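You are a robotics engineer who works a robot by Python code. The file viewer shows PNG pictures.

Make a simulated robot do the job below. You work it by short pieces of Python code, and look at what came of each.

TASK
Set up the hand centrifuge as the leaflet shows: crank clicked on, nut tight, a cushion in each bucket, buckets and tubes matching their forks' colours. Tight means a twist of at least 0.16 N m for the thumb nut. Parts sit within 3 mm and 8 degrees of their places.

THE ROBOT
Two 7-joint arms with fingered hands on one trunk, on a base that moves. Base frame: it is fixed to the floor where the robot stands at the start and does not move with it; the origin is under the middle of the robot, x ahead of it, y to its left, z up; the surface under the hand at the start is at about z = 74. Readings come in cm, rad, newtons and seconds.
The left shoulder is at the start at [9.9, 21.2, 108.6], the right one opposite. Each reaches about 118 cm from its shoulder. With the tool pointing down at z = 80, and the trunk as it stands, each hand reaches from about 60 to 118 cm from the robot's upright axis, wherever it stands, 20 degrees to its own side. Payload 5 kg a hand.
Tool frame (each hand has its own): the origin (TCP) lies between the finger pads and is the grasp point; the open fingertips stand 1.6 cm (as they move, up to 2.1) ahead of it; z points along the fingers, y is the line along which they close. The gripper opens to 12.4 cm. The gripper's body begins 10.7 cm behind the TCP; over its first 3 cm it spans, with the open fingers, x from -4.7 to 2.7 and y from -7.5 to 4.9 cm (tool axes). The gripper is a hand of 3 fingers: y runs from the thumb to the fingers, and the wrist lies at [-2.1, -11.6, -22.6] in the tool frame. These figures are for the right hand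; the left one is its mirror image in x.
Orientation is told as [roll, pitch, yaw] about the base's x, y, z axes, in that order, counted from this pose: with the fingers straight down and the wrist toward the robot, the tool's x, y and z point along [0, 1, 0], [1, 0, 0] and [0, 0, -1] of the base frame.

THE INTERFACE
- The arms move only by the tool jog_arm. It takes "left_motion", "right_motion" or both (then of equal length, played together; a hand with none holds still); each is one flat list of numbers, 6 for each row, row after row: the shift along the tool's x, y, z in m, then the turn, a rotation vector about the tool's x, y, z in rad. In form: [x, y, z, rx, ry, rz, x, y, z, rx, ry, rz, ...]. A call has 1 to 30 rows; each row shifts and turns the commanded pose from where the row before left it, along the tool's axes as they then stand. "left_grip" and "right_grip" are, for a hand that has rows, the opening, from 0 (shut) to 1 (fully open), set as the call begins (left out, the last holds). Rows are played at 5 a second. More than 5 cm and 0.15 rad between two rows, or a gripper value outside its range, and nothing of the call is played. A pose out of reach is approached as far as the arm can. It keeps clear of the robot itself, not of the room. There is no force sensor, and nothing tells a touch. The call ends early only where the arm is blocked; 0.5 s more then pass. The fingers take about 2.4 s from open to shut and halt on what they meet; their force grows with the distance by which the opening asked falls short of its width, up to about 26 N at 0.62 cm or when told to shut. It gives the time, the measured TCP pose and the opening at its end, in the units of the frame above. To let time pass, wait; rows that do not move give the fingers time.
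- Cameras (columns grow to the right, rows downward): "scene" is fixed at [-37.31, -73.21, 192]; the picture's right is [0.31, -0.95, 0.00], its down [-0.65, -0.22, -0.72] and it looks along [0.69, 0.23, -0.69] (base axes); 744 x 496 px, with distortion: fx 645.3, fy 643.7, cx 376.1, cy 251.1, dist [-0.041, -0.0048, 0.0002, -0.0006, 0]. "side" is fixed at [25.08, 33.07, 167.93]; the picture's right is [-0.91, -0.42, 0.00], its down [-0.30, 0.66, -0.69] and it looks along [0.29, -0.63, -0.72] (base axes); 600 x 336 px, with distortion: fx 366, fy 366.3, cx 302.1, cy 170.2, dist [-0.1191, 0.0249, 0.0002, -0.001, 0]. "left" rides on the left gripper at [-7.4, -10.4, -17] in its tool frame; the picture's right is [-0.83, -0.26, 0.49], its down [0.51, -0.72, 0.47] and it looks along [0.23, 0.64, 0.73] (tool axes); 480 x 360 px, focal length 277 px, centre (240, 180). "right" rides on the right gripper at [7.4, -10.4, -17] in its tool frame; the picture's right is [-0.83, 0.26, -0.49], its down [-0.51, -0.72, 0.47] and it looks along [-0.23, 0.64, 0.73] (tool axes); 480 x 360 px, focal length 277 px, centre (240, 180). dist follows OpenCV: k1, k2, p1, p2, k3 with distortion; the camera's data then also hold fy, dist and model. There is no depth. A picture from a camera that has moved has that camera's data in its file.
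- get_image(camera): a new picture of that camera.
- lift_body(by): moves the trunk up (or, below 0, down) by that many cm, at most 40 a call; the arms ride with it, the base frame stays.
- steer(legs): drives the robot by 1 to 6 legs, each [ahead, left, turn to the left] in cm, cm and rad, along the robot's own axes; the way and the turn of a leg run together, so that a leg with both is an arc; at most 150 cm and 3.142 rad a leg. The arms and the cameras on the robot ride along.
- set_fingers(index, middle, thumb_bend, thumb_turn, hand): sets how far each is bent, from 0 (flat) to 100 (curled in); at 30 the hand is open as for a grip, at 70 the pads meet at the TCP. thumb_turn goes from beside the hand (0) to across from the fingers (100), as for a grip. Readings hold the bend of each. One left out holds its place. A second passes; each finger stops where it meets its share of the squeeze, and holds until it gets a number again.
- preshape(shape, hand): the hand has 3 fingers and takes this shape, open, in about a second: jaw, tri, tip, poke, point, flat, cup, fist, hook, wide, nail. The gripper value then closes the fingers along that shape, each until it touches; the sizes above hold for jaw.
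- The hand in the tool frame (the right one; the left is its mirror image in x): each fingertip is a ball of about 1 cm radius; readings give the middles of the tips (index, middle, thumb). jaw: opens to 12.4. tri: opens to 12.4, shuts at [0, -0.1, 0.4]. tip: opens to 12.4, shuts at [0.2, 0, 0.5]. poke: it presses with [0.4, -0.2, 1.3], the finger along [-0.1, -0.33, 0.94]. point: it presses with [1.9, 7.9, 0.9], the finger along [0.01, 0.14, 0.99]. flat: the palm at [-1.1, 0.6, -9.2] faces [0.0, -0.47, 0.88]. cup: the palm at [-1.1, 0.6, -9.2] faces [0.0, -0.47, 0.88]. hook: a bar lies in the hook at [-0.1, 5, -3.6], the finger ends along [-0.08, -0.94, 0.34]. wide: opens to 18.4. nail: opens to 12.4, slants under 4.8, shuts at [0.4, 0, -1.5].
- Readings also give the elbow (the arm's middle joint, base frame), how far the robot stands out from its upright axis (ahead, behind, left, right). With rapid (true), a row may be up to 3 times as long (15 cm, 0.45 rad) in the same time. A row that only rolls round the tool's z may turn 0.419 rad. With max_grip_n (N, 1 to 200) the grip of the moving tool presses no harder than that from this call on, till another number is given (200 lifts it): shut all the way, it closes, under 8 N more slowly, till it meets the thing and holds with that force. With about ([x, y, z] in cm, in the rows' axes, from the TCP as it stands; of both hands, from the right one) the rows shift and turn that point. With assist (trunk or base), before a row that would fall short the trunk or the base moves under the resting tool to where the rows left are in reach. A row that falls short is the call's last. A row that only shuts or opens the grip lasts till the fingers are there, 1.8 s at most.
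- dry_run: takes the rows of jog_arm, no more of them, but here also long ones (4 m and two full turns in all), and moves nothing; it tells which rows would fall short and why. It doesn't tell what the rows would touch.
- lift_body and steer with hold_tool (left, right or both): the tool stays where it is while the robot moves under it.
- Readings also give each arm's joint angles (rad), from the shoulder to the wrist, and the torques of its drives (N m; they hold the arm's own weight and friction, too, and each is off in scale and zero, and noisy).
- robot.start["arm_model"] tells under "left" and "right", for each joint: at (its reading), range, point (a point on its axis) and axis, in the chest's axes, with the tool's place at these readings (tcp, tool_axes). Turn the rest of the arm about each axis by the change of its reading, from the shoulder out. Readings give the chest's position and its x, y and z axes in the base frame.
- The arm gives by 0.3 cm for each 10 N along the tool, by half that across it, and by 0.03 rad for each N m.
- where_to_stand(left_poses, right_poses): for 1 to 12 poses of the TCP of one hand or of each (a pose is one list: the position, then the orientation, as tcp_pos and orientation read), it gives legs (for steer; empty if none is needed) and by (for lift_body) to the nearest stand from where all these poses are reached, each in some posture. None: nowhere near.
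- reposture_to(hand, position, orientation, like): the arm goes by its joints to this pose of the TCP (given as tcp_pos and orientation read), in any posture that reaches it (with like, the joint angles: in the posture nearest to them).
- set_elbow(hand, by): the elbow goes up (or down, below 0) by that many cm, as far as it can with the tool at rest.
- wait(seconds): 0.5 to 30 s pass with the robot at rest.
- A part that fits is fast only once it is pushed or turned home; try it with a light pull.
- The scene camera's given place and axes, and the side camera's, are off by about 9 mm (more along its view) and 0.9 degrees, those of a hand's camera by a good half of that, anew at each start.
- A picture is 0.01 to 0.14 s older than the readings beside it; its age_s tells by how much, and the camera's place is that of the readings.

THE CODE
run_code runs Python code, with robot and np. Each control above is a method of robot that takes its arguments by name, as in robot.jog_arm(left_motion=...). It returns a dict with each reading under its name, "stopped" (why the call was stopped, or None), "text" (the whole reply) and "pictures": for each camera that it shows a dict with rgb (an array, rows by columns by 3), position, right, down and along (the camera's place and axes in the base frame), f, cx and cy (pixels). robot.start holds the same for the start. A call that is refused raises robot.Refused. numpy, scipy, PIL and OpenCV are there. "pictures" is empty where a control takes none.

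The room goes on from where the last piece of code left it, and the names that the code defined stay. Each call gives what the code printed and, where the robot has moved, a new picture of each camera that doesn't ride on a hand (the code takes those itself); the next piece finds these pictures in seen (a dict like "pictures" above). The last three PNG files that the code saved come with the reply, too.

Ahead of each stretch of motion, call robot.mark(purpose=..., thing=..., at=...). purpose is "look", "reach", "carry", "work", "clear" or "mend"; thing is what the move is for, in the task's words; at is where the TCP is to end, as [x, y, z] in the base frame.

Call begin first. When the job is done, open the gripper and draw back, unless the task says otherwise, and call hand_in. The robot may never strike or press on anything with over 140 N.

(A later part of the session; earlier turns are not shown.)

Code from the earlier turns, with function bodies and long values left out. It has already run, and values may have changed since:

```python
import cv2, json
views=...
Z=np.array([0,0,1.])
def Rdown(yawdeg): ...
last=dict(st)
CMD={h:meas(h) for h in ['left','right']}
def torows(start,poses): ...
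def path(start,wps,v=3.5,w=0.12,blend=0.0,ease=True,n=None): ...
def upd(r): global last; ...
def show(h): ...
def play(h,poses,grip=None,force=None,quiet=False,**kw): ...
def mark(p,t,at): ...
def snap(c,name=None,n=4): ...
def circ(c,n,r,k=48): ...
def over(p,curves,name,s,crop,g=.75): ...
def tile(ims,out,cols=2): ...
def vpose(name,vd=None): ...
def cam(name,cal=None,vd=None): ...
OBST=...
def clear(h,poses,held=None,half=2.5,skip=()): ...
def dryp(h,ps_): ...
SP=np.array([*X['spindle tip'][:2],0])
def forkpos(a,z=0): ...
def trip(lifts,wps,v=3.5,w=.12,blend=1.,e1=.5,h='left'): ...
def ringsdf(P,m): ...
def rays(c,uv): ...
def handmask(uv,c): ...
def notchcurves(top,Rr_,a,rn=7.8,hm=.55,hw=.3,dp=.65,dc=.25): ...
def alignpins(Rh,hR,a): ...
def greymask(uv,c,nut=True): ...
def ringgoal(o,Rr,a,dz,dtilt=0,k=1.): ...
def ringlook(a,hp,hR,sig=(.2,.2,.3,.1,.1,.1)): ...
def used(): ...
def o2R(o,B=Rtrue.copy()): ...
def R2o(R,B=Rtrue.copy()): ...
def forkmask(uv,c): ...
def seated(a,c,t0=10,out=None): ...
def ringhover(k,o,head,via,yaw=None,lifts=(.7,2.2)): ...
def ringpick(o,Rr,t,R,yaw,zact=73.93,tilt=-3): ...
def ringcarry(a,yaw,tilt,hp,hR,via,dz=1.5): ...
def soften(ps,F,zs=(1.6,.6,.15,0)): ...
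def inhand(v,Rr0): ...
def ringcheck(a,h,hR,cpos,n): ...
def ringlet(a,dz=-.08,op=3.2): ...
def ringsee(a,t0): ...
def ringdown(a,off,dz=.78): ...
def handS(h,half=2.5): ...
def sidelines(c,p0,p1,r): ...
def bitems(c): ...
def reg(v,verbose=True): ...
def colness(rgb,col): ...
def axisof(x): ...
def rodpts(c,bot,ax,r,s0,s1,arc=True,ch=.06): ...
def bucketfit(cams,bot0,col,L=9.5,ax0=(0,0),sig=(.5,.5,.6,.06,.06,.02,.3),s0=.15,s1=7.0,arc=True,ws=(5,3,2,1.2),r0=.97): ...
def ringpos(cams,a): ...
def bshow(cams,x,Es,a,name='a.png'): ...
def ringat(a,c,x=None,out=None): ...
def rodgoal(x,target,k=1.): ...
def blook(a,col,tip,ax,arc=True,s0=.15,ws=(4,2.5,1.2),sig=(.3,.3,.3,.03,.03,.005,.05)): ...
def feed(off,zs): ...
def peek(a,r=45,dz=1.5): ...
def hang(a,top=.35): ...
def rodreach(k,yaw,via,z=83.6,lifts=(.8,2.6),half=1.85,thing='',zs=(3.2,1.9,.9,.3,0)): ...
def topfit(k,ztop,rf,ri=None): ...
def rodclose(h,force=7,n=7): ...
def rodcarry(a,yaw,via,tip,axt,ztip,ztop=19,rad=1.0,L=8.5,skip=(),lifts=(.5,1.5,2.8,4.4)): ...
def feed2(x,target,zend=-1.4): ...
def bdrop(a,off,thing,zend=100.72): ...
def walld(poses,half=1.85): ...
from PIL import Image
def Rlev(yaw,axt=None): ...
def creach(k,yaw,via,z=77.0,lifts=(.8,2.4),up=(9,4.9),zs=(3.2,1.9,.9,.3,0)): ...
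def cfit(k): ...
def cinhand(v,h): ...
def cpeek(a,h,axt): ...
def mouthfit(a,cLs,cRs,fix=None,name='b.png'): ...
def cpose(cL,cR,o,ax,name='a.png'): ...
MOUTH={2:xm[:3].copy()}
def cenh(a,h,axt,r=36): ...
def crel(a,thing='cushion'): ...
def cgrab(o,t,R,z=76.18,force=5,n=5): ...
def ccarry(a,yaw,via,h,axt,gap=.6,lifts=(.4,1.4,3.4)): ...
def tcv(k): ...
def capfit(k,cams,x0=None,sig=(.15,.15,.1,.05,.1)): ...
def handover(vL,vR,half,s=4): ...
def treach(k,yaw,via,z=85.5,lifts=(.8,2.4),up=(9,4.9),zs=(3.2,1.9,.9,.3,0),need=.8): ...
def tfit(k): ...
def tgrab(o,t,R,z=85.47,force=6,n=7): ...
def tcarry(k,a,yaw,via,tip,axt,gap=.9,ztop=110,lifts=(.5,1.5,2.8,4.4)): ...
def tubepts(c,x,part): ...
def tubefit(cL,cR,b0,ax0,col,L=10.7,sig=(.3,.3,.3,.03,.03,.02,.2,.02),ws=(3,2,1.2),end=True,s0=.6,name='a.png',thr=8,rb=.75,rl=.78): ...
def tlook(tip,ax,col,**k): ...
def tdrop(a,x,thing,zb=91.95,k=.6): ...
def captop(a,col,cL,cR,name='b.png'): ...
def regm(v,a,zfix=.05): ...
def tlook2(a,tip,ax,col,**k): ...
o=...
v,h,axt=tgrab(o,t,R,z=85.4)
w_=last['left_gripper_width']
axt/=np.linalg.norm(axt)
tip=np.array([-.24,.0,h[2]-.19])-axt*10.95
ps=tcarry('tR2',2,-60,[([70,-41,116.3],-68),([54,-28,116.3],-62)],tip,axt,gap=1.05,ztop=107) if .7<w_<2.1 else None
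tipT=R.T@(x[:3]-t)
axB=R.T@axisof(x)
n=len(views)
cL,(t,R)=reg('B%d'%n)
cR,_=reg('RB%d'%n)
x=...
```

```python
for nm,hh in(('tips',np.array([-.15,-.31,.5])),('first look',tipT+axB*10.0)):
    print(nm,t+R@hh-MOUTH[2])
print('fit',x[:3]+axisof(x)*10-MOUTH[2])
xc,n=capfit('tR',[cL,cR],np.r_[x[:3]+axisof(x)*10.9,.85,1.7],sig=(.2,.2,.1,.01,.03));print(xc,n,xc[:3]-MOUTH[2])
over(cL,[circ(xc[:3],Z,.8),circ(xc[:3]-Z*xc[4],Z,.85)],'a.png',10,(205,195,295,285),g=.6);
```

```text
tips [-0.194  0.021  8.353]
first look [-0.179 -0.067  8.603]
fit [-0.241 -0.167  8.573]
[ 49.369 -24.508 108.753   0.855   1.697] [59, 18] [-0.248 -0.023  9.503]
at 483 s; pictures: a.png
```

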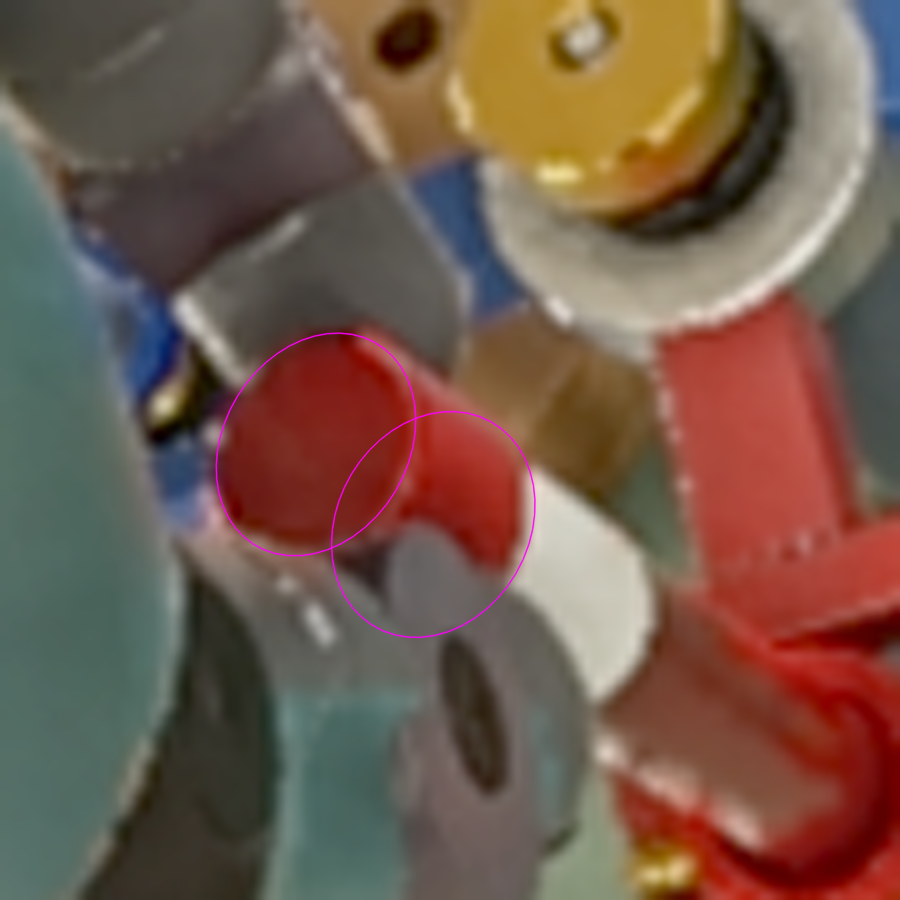

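```python
x2=x.copy();x2[:2]=MOUTH[2][:2]+[-.24,0.];x2[3:5]=0
cL,cR,t,R=tdrop(2,x2,'red tube',zb=92.03)
captop(2,'R',cL,cR);
```

```text
left t 485.1 pos [ 50.06 -24.53 102.49] err [0.074 0.059 0.192] rot err deg [-0.246 -0.281  0.113] w 0.84 
  tips [[-0.25, 1.3, 0.61], [1.18, -0.32, -7.06], [-0.06, -1.92, 0.38]] bend [65.0, 100.0, 66.0, 100.0] 
  q [2.566, 0.276, -1.518, 2.105, 1.422, -1.068, 0.937] elb [53.89, 30.73, 125.28] chest [8.33, -0.05, 109.76] 
  tau [29.03, -2.6, 23.78, -7.52, -0.55, 0.96, 0.15]
RB255 rotor [ 52.334 -31.76   98.741] tilt deg [0.194 0.015] yaw -68.65193185198504 sd [0.08  0.071 0.028] [0.042 0.04  0.029] n [np.int64(50)] rest [-0.062] res 0.14379053502510453
left t 487.1 pos [ 50.03 -24.53 102.51] err [0.044 0.059 0.212] rot err deg [-0.246 -0.281  0.113] w 3.79 
  tips [[-0.08, 2.83, 0.48], [1.18, -0.53, -5.7], [-0.02, -3.0, 0.33]] bend [57.0, 94.0, 58.0, 100.0] 
  q [2.566, 0.276, -1.518, 2.105, 1.422, -1.068, 0.937] elb [53.89, 30.73, 125.28] chest [8.32, -0.05, 109.76] 
  tau [30.34, -1.4, 23.6, -7.42, -0.4, 0.86, 0.15]
B256 rotor [ 52.568 -31.754  98.692] tilt deg [-0.062 -0.028] yaw -68.7098583208236 sd [0.02  0.026 0.037] [0.106 0.118 0.075] n [np.int64(133)] rest [-0.168] res 0.1536832877506729
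RB256 rotor [ 52.305 -31.786  98.749] tilt deg [0.198 0.011] yaw -68.65356181308613 sd [0.077 0.069 0.027] [0.04  0.039 0.029] n [np.int64(52)] rest [-0.097] res 0.10689645398794806
cap top [ 49.706 -24.546 102.703   0.874   1.655] [62, 71] off [ 0.089 -0.061]
at 487 s; pictures: scene, side, a.png, b.png
```

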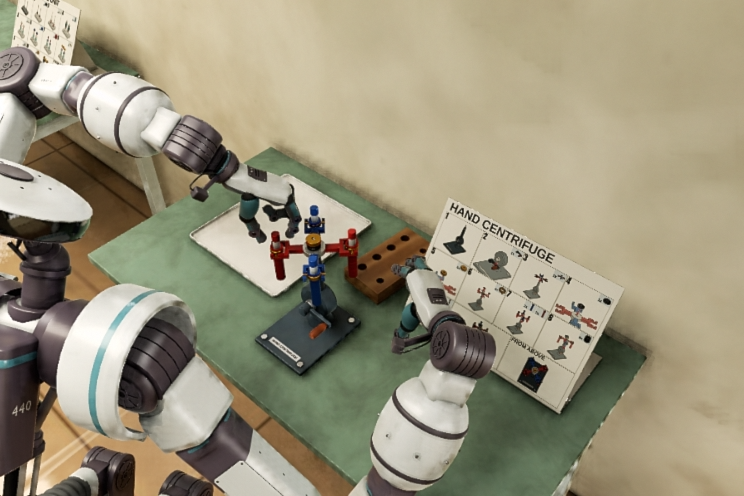

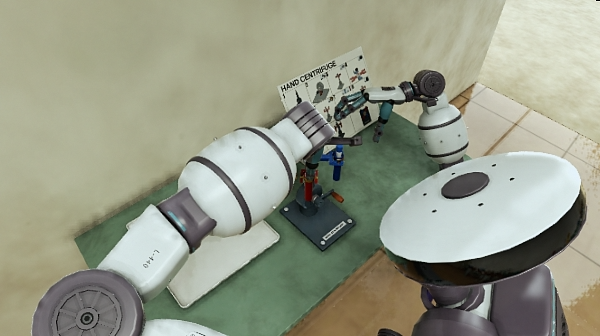

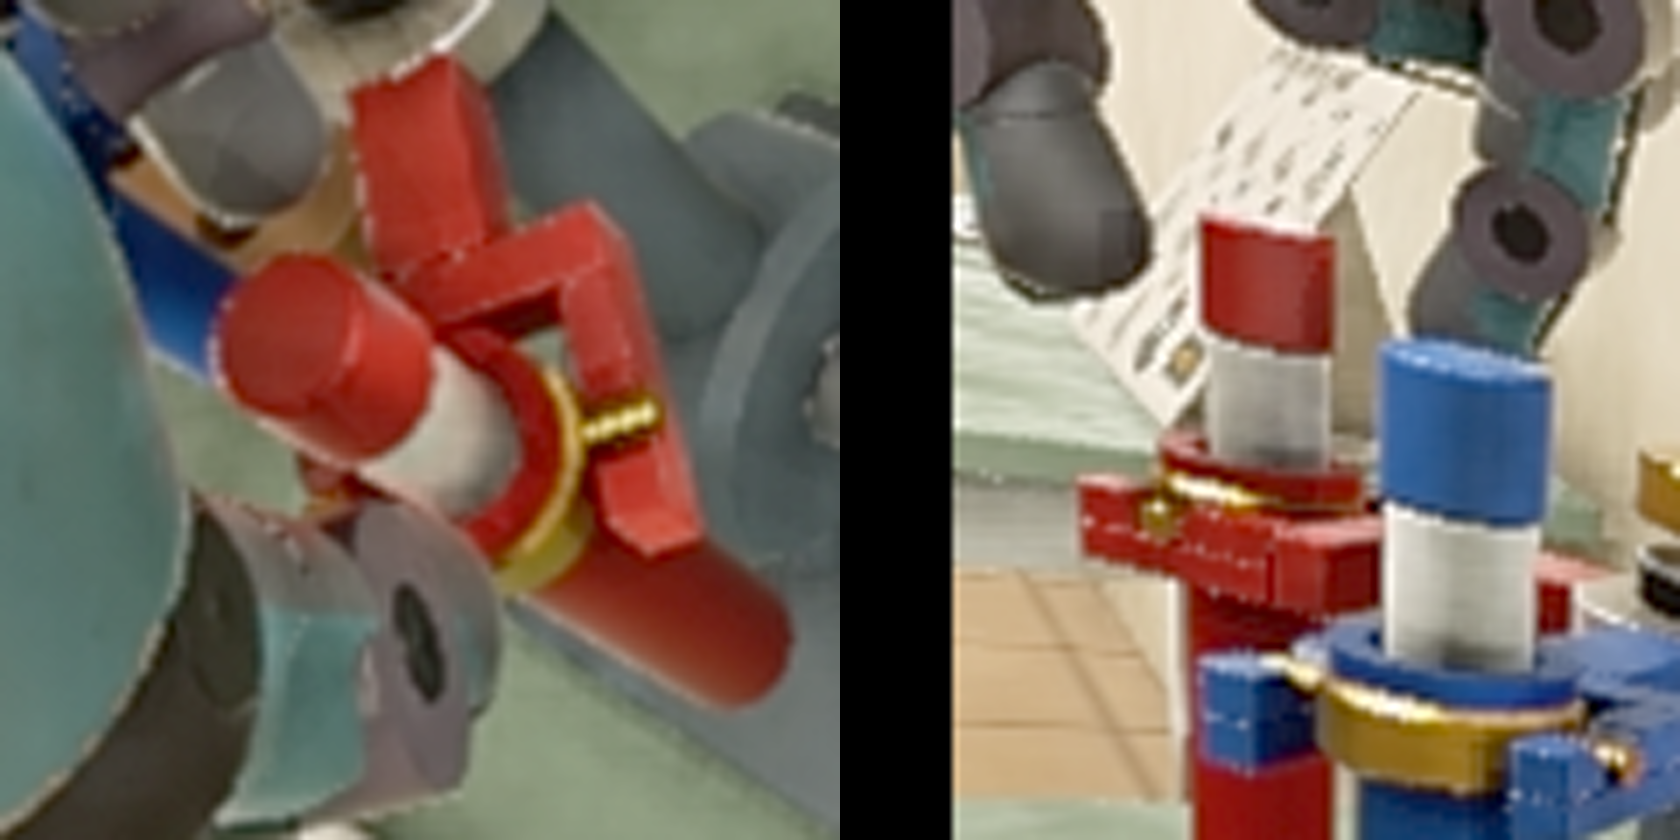

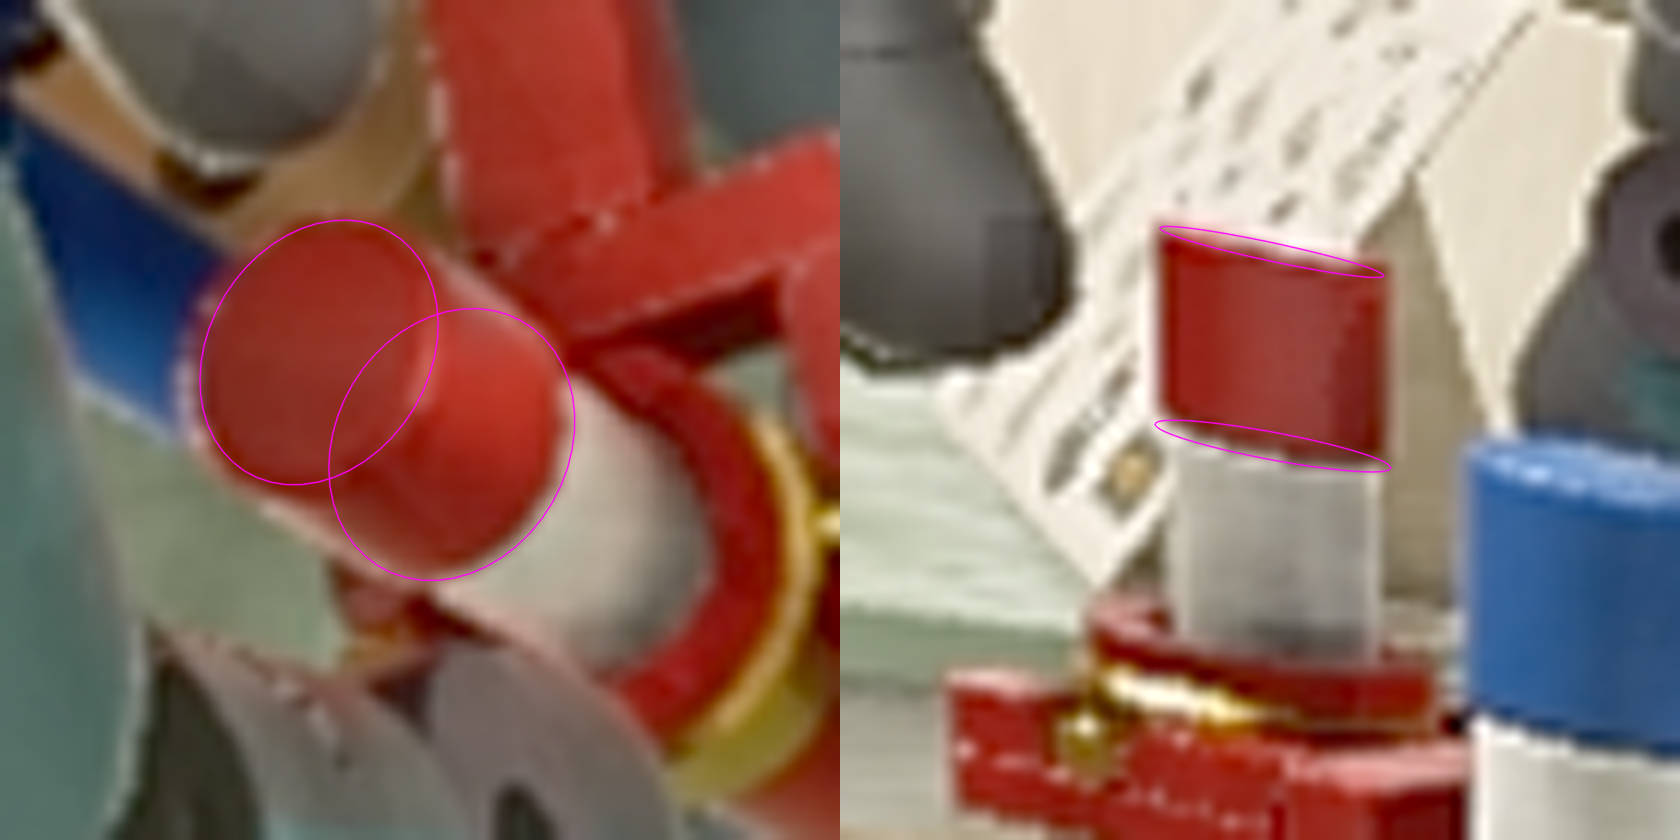

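```python
cv=[]
for a in range(4): cv+=[(circ(forkpos(a,102.76),Z,.8),(0,255,0)),(circ(forkpos(a,99.25),Z,1.32),(0,255,0)),(circ(forkpos(a,89.9),Z,1.0),(0,255,0))]
over(cR,cv,'a.png',5,(0,40,300,360),g=.7)
snap('scene','S400',n=8);c=cam('S400')
over(c,[],'b.png',6,(410,185,640,425),g=.8);
```

```text
at 487 s; pictures: a.png, b.png
```

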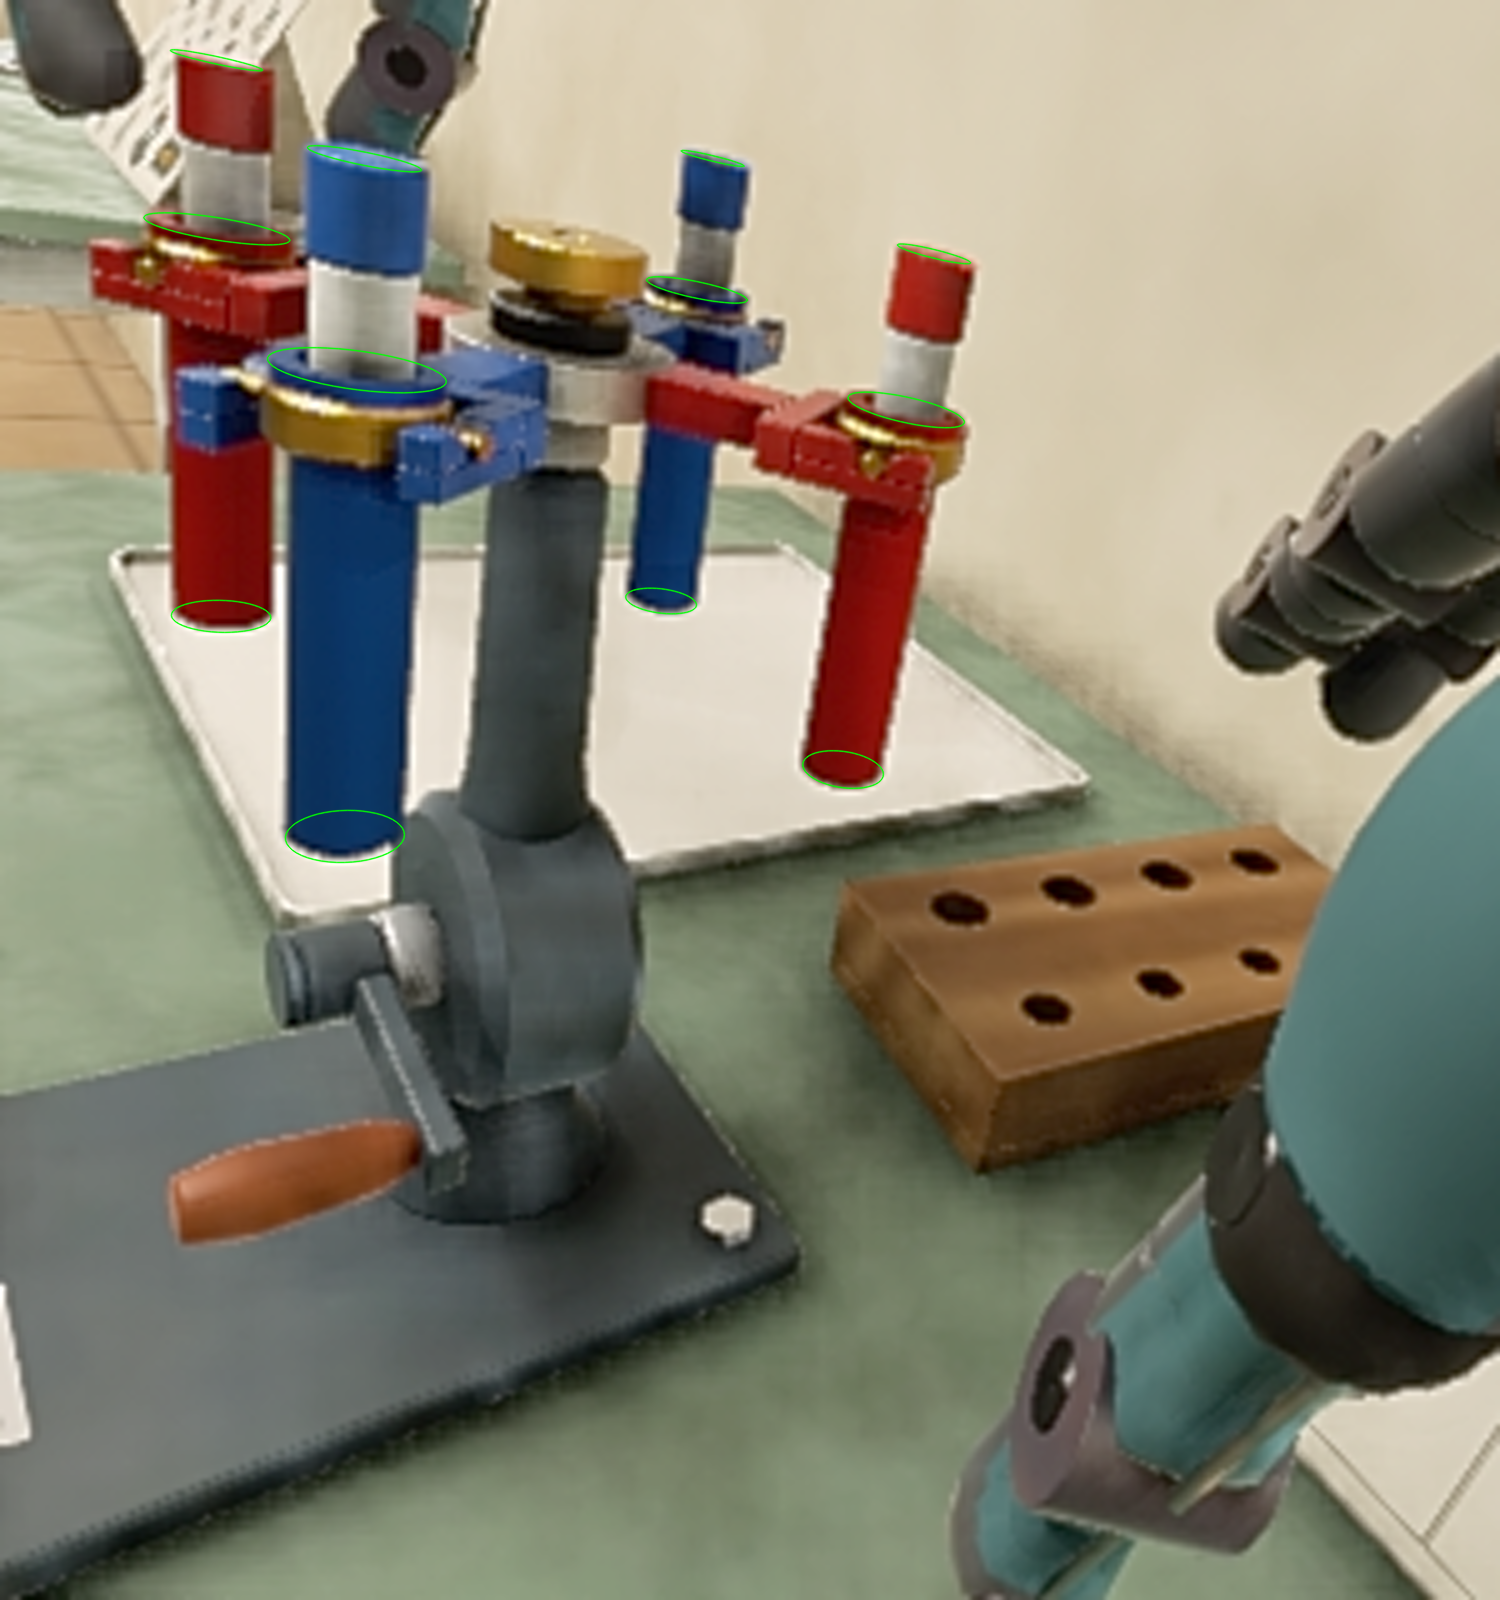

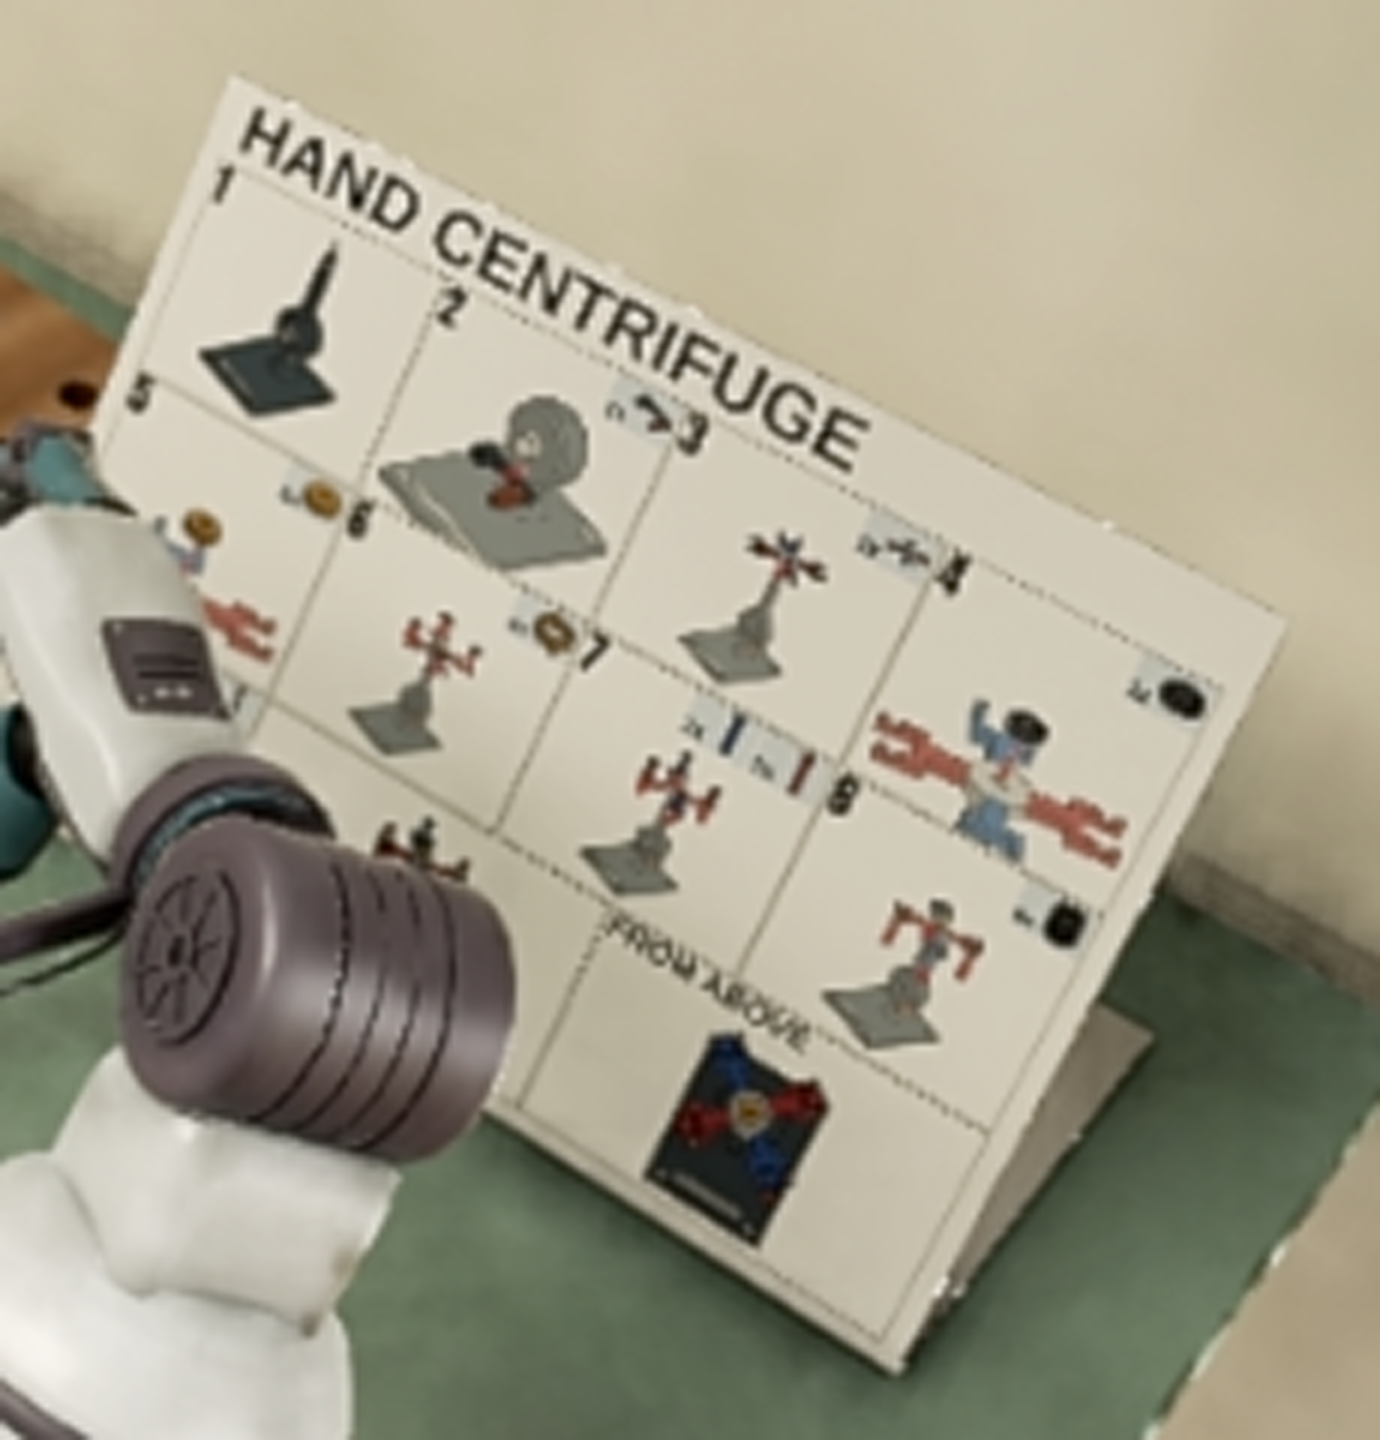

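```python
pL,RL_=CMD['left'];pR,RR_=CMD['right']
psL=trip((.8,2.2,3.9),[(pL+[-1,5,7.5],RL_),(np.array([48,-2,112.]),Rdown(-50))],v=3.5,w=.1,e1=.3)
psR=path((pR,RR_),[(pR+[-6,-3,6],RR_)],n=len(psL))
print(len(psL),clear('left',psL[2:],half=4)[:3])
if dryp('left',psL) and dryp('right',psR):
    mark('clear','hand centrifuge',psL[-1][0])
    r=upd(robot.jog_arm(left_motion=[float(q) for q in torows(CMD['left'],psL).ravel()],right_motion=[float(q) for q in torows(CMD['right'],psR).ravel()],left_grip=1.0,right_grip=1.0))
    CMD['left']=psL[-1];CMD['right']=psR[-1];print(r['stopped']);show('left');show('right')
    snap('right','RF',n=8);snap('left','LF',n=6);snap('scene','SF',n=8)
    cF=cam('RF')
    tile([over(cF,[],None,2,(0,0,480,360),g=.7),over(cam('LF'),[],None,2,(0,0,480,360),g=.7)],'a.png')
    over(cam('SF'),[],'b.png',6,(180,160,450,390),g=.8)
```

```text
11 [((3.4, 0), ('hand', 'nut')), ((3.8, 0), ('hand', 'tb2')), ((4.0, 0), ('hand', 'stud'))]
None
left t 489.9 pos [ 47.95  -1.97 112.01] err [-0.05  0.03  0.01] rot err deg [-0.388 -0.251 -0.019] w 11.31 
  tips [[-0.02, 7.16, 0.32], [1.28, -0.44, -5.63], [-0.06, -7.27, 0.21]] bend [31.0, 93.0, 12.0, 97.0] 
  q [2.62, 0.757, -1.285, 2.325, 1.726, -1.295, 0.822] elb [43.52, 51.45, 124.61] chest [8.28, -0.06, 109.58] 
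  tau [25.77, -9.03, 20.07, -12.03, -0.59, 0.92, -0.04]
right t 489.9 pos [ 39.41 -55.4  101.42] err [ 0.153 -0.155  0.081] rot err deg [ 0.028  0.229 -0.274] w 12.35 
  tips [[0.88, 7.04, 0.43], [-1.65, 7.2, 0.48], [0.01, -7.25, 0.19]] bend [30.0, 30.0, 30.0, 97.0] 
  q [0.435, 0.738, 1.3, 2.122, 1.89, -1.693, -0.086] elb [4.22, -55.92, 75.76] chest [8.28, -0.06, 109.58] 
  tau [0.72, 34.18, 5.16, 4.75, 0.65, 1.63, -0.1]
at 502 s; pictures: scene, side, a.png, b.png
```

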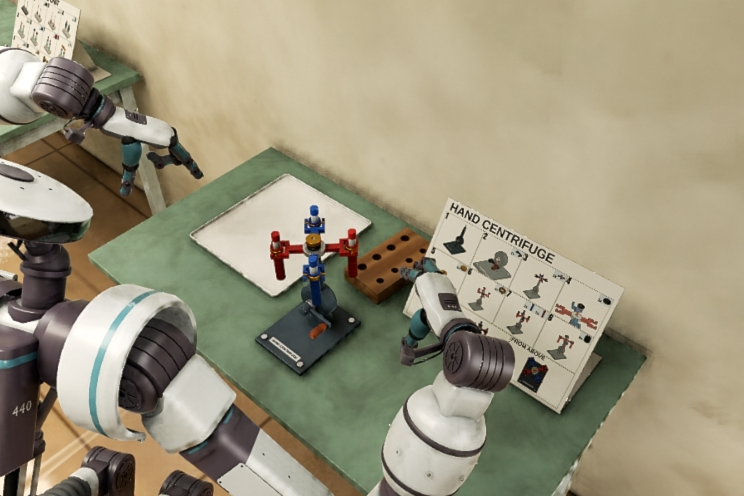

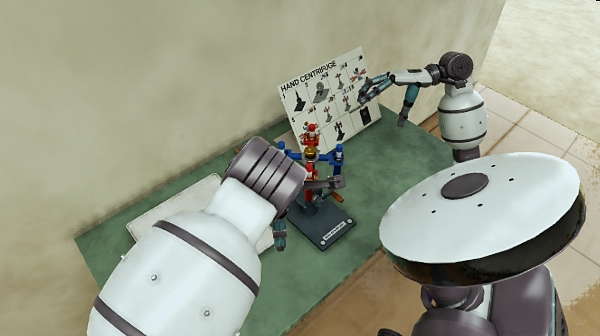

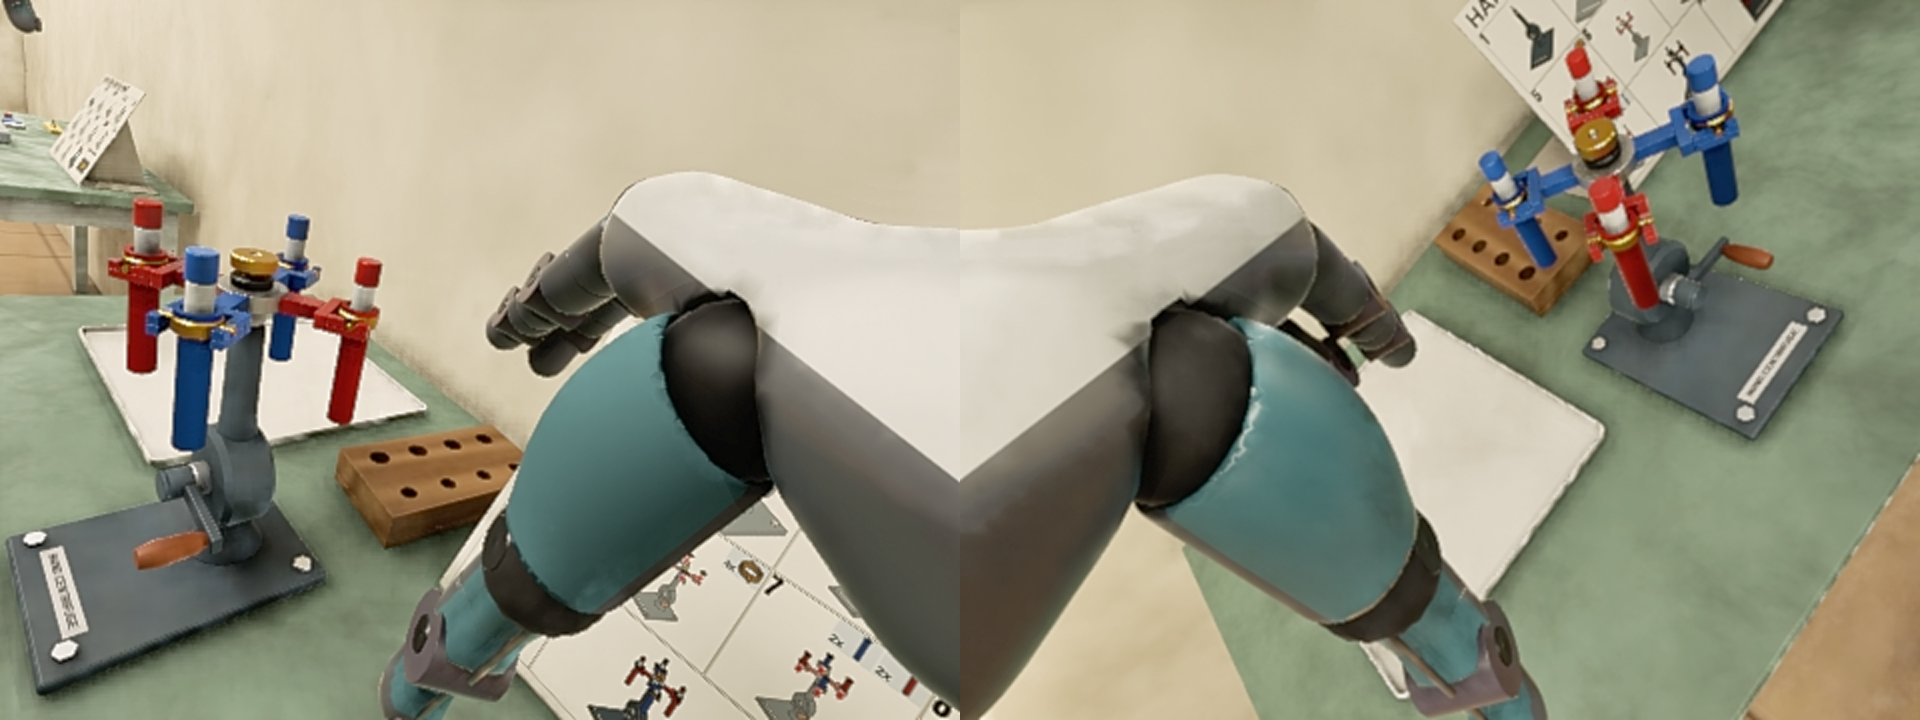

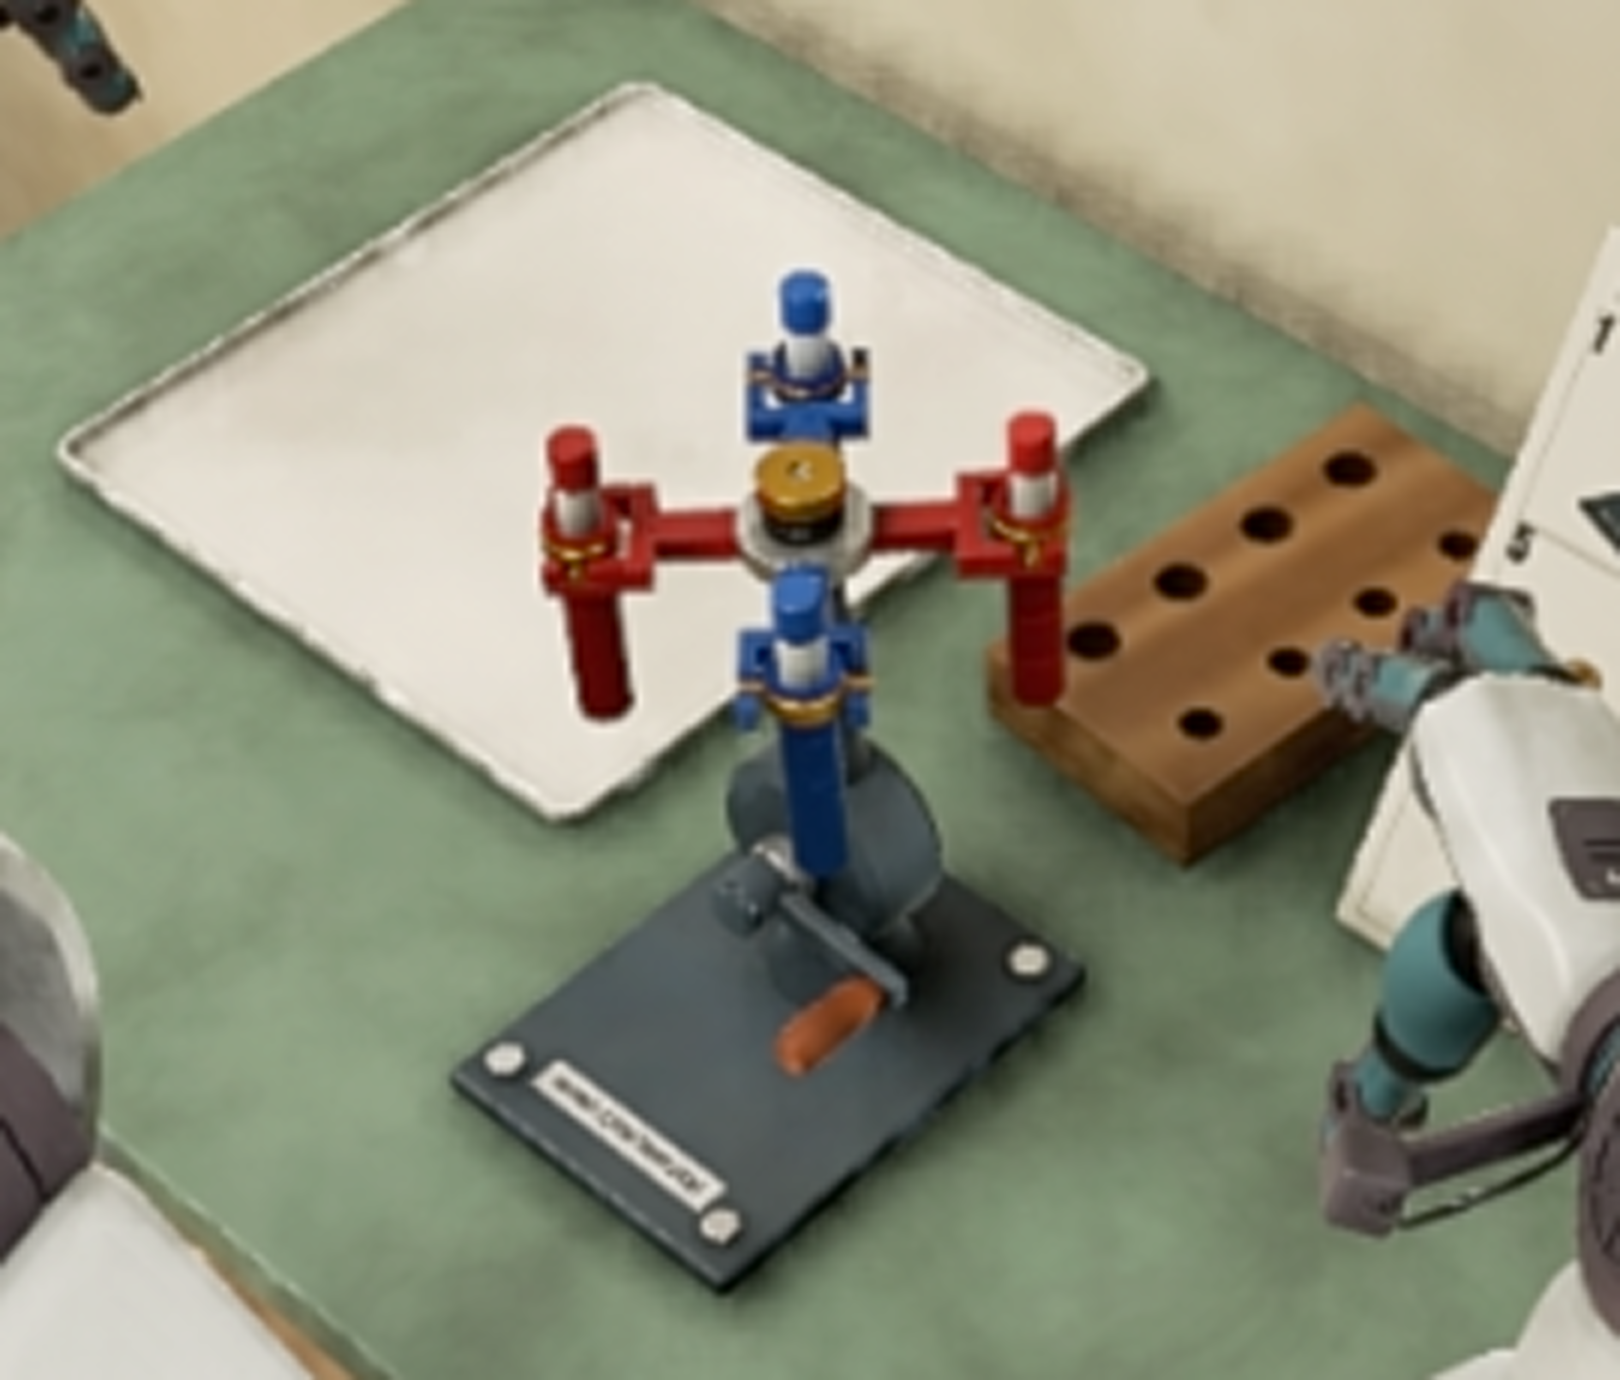

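```python
snap('right','RF2',n=6);snap('left','LF2',n=6)
cv=[(circ(SP+Z*101.07,Z,1.6),(0,255,0))]
for a in range(4): cv+=[(circ(forkpos(a,102.76),Z,.8),(0,255,0)),(circ(forkpos(a,99.25),Z,1.32),(0,255,0)),(circ(forkpos(a,89.9),Z,1.0),(0,255,0))]
c1=cam('RF2');c2=reg('LF2')[0]
tile([over(c1,cv,None,6,(45,85,200,245),g=.7),over(c2,cv,None,6,(245,10,400,170),g=.7)],'a.png')
print(np.abs(views['RF2'][1]['rgb'].astype(float)-views['RF'][1]['rgb'])[90:240,50:200].mean())
```

```text
LF2 rotor [ 52.523 -31.517  99.036] tilt deg [-0.079  0.065] yaw -69.0384463994886 sd [0.04  0.08  0.072] [0.123 0.105 0.087] n [np.int64(170)] rest [-0.284] res 0.11645745678383868
4.1628592592592595
at 509 s; pictures: a.png
```

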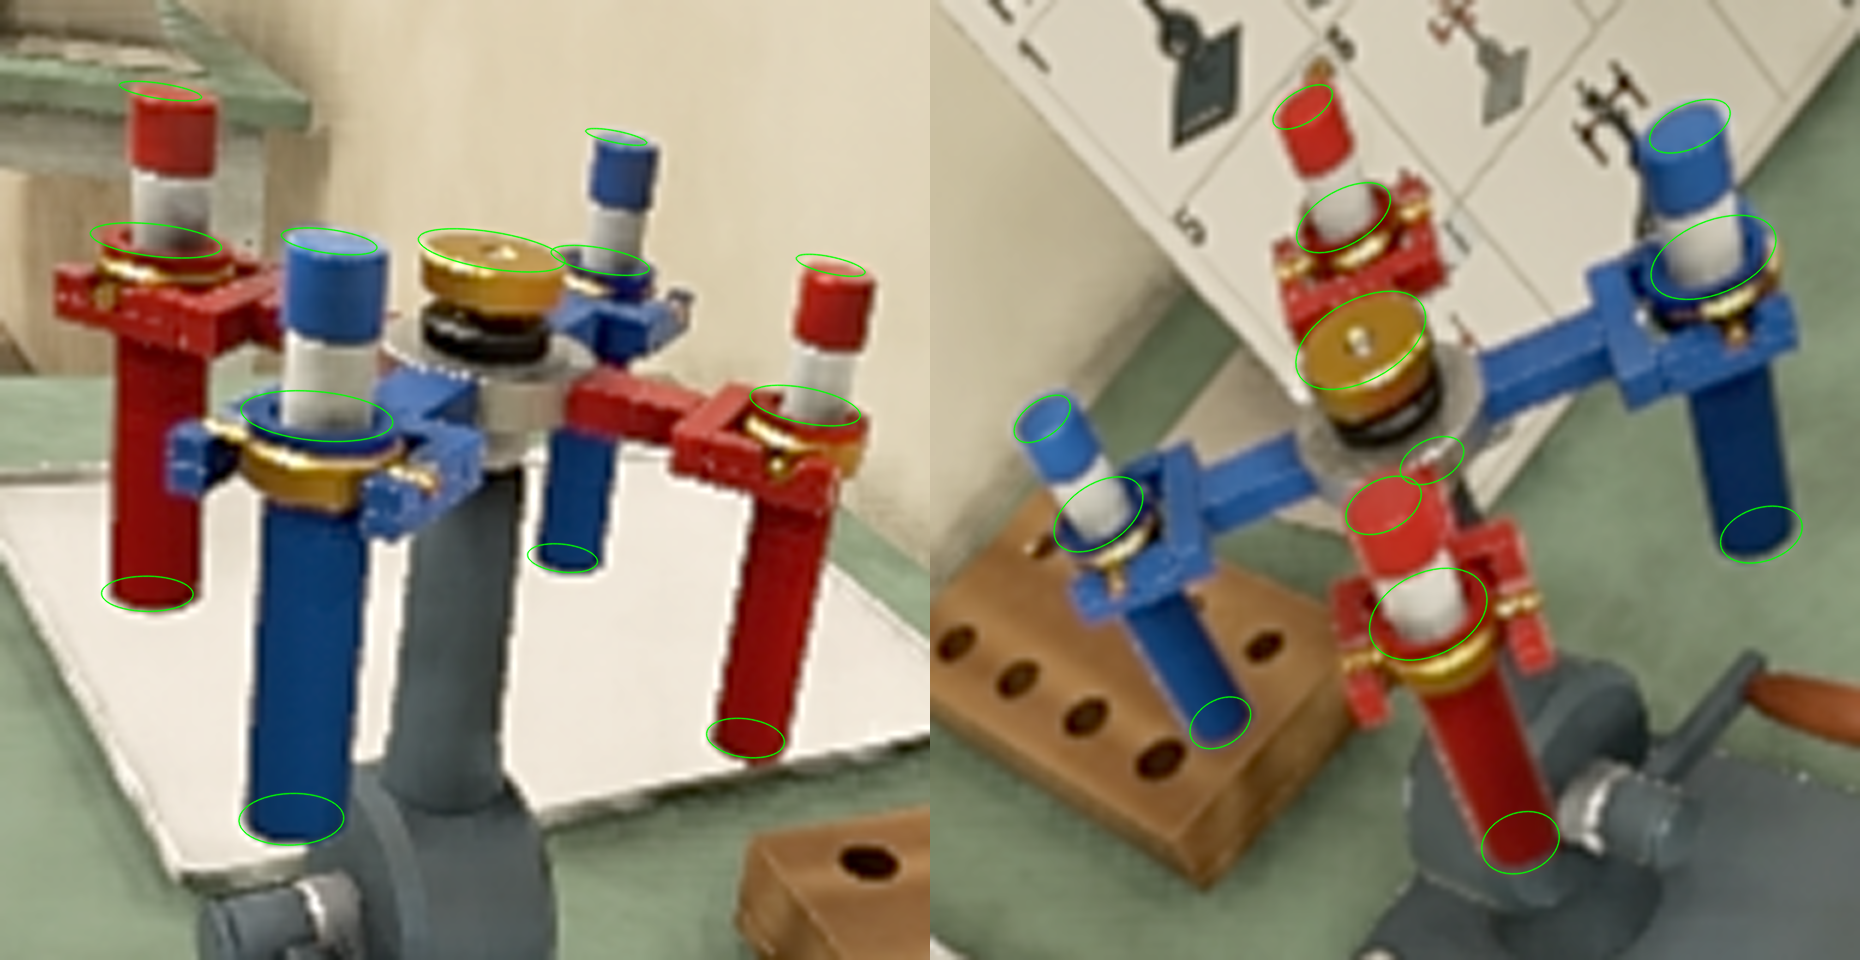

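```python
import time
A=[snap('right',None,n=3)['rgb'].astype(float) for i in range(4)]
S_=[snap('scene',None,n=3)['rgb'].astype(float) for i in range(3)]
def sdimg(A):
    A=[a/a.mean()*128 for a in A];return np.clip(np.std(A,axis=0).mean(2)*12,0,255).astype(np.uint8)
i1=cv2.resize(sdimg(A),None,fx=2,fy=2);i2=cv2.resize(sdimg(S_),None,fx=1.3,fy=1.3)
tile([np.dstack([i]*3) for i in(i1,i2)],'a.png')
```

```text
at 522 s; pictures: a.png
```

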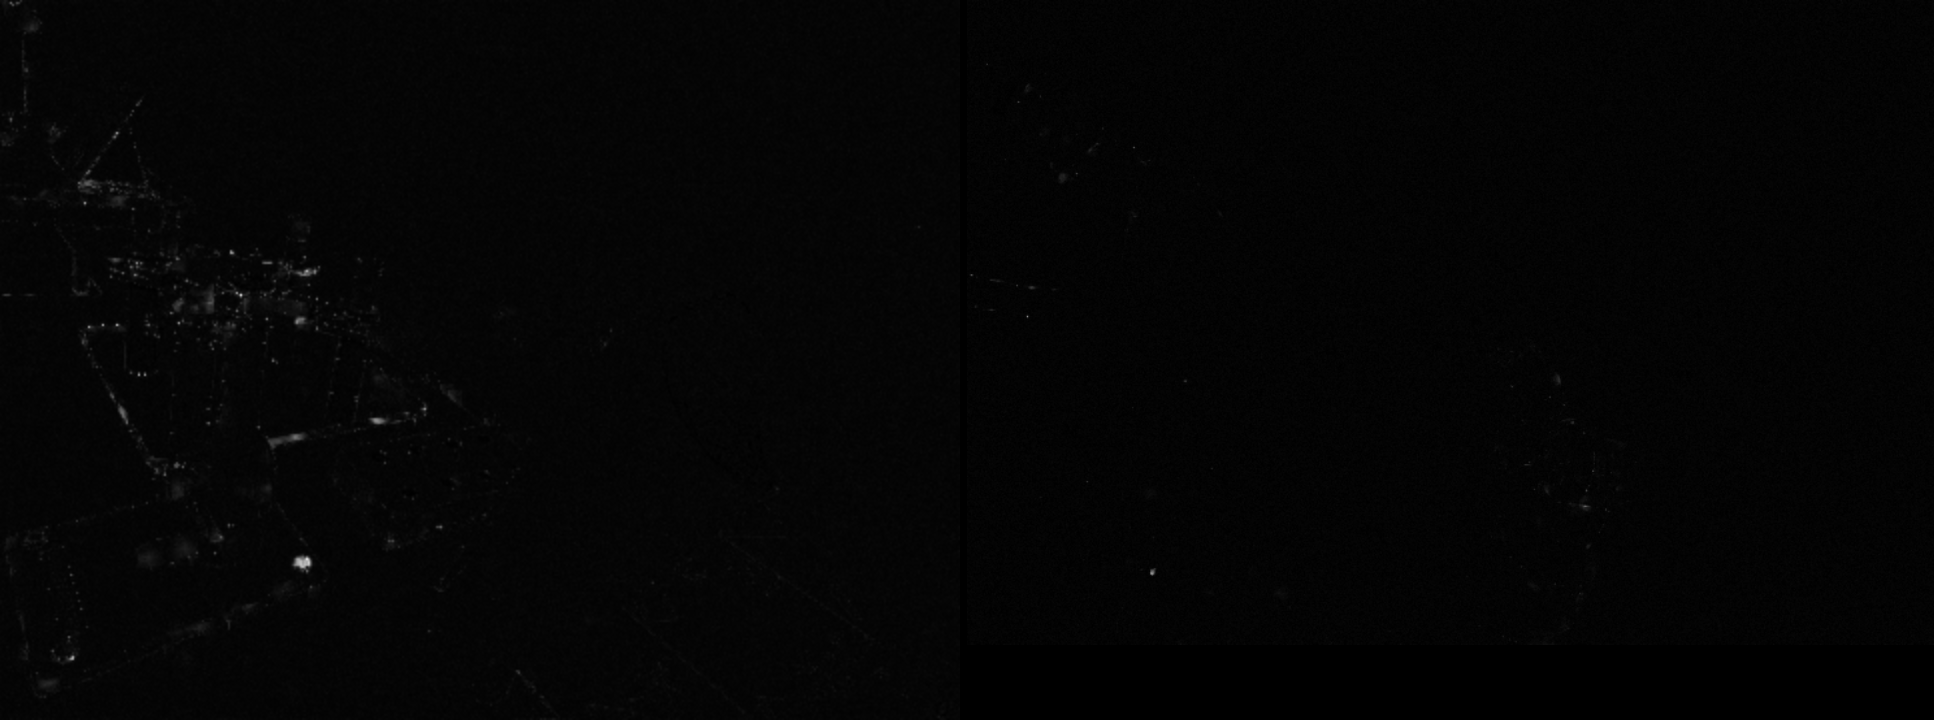

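Request:
hand_in()

```text
Handed in.
```

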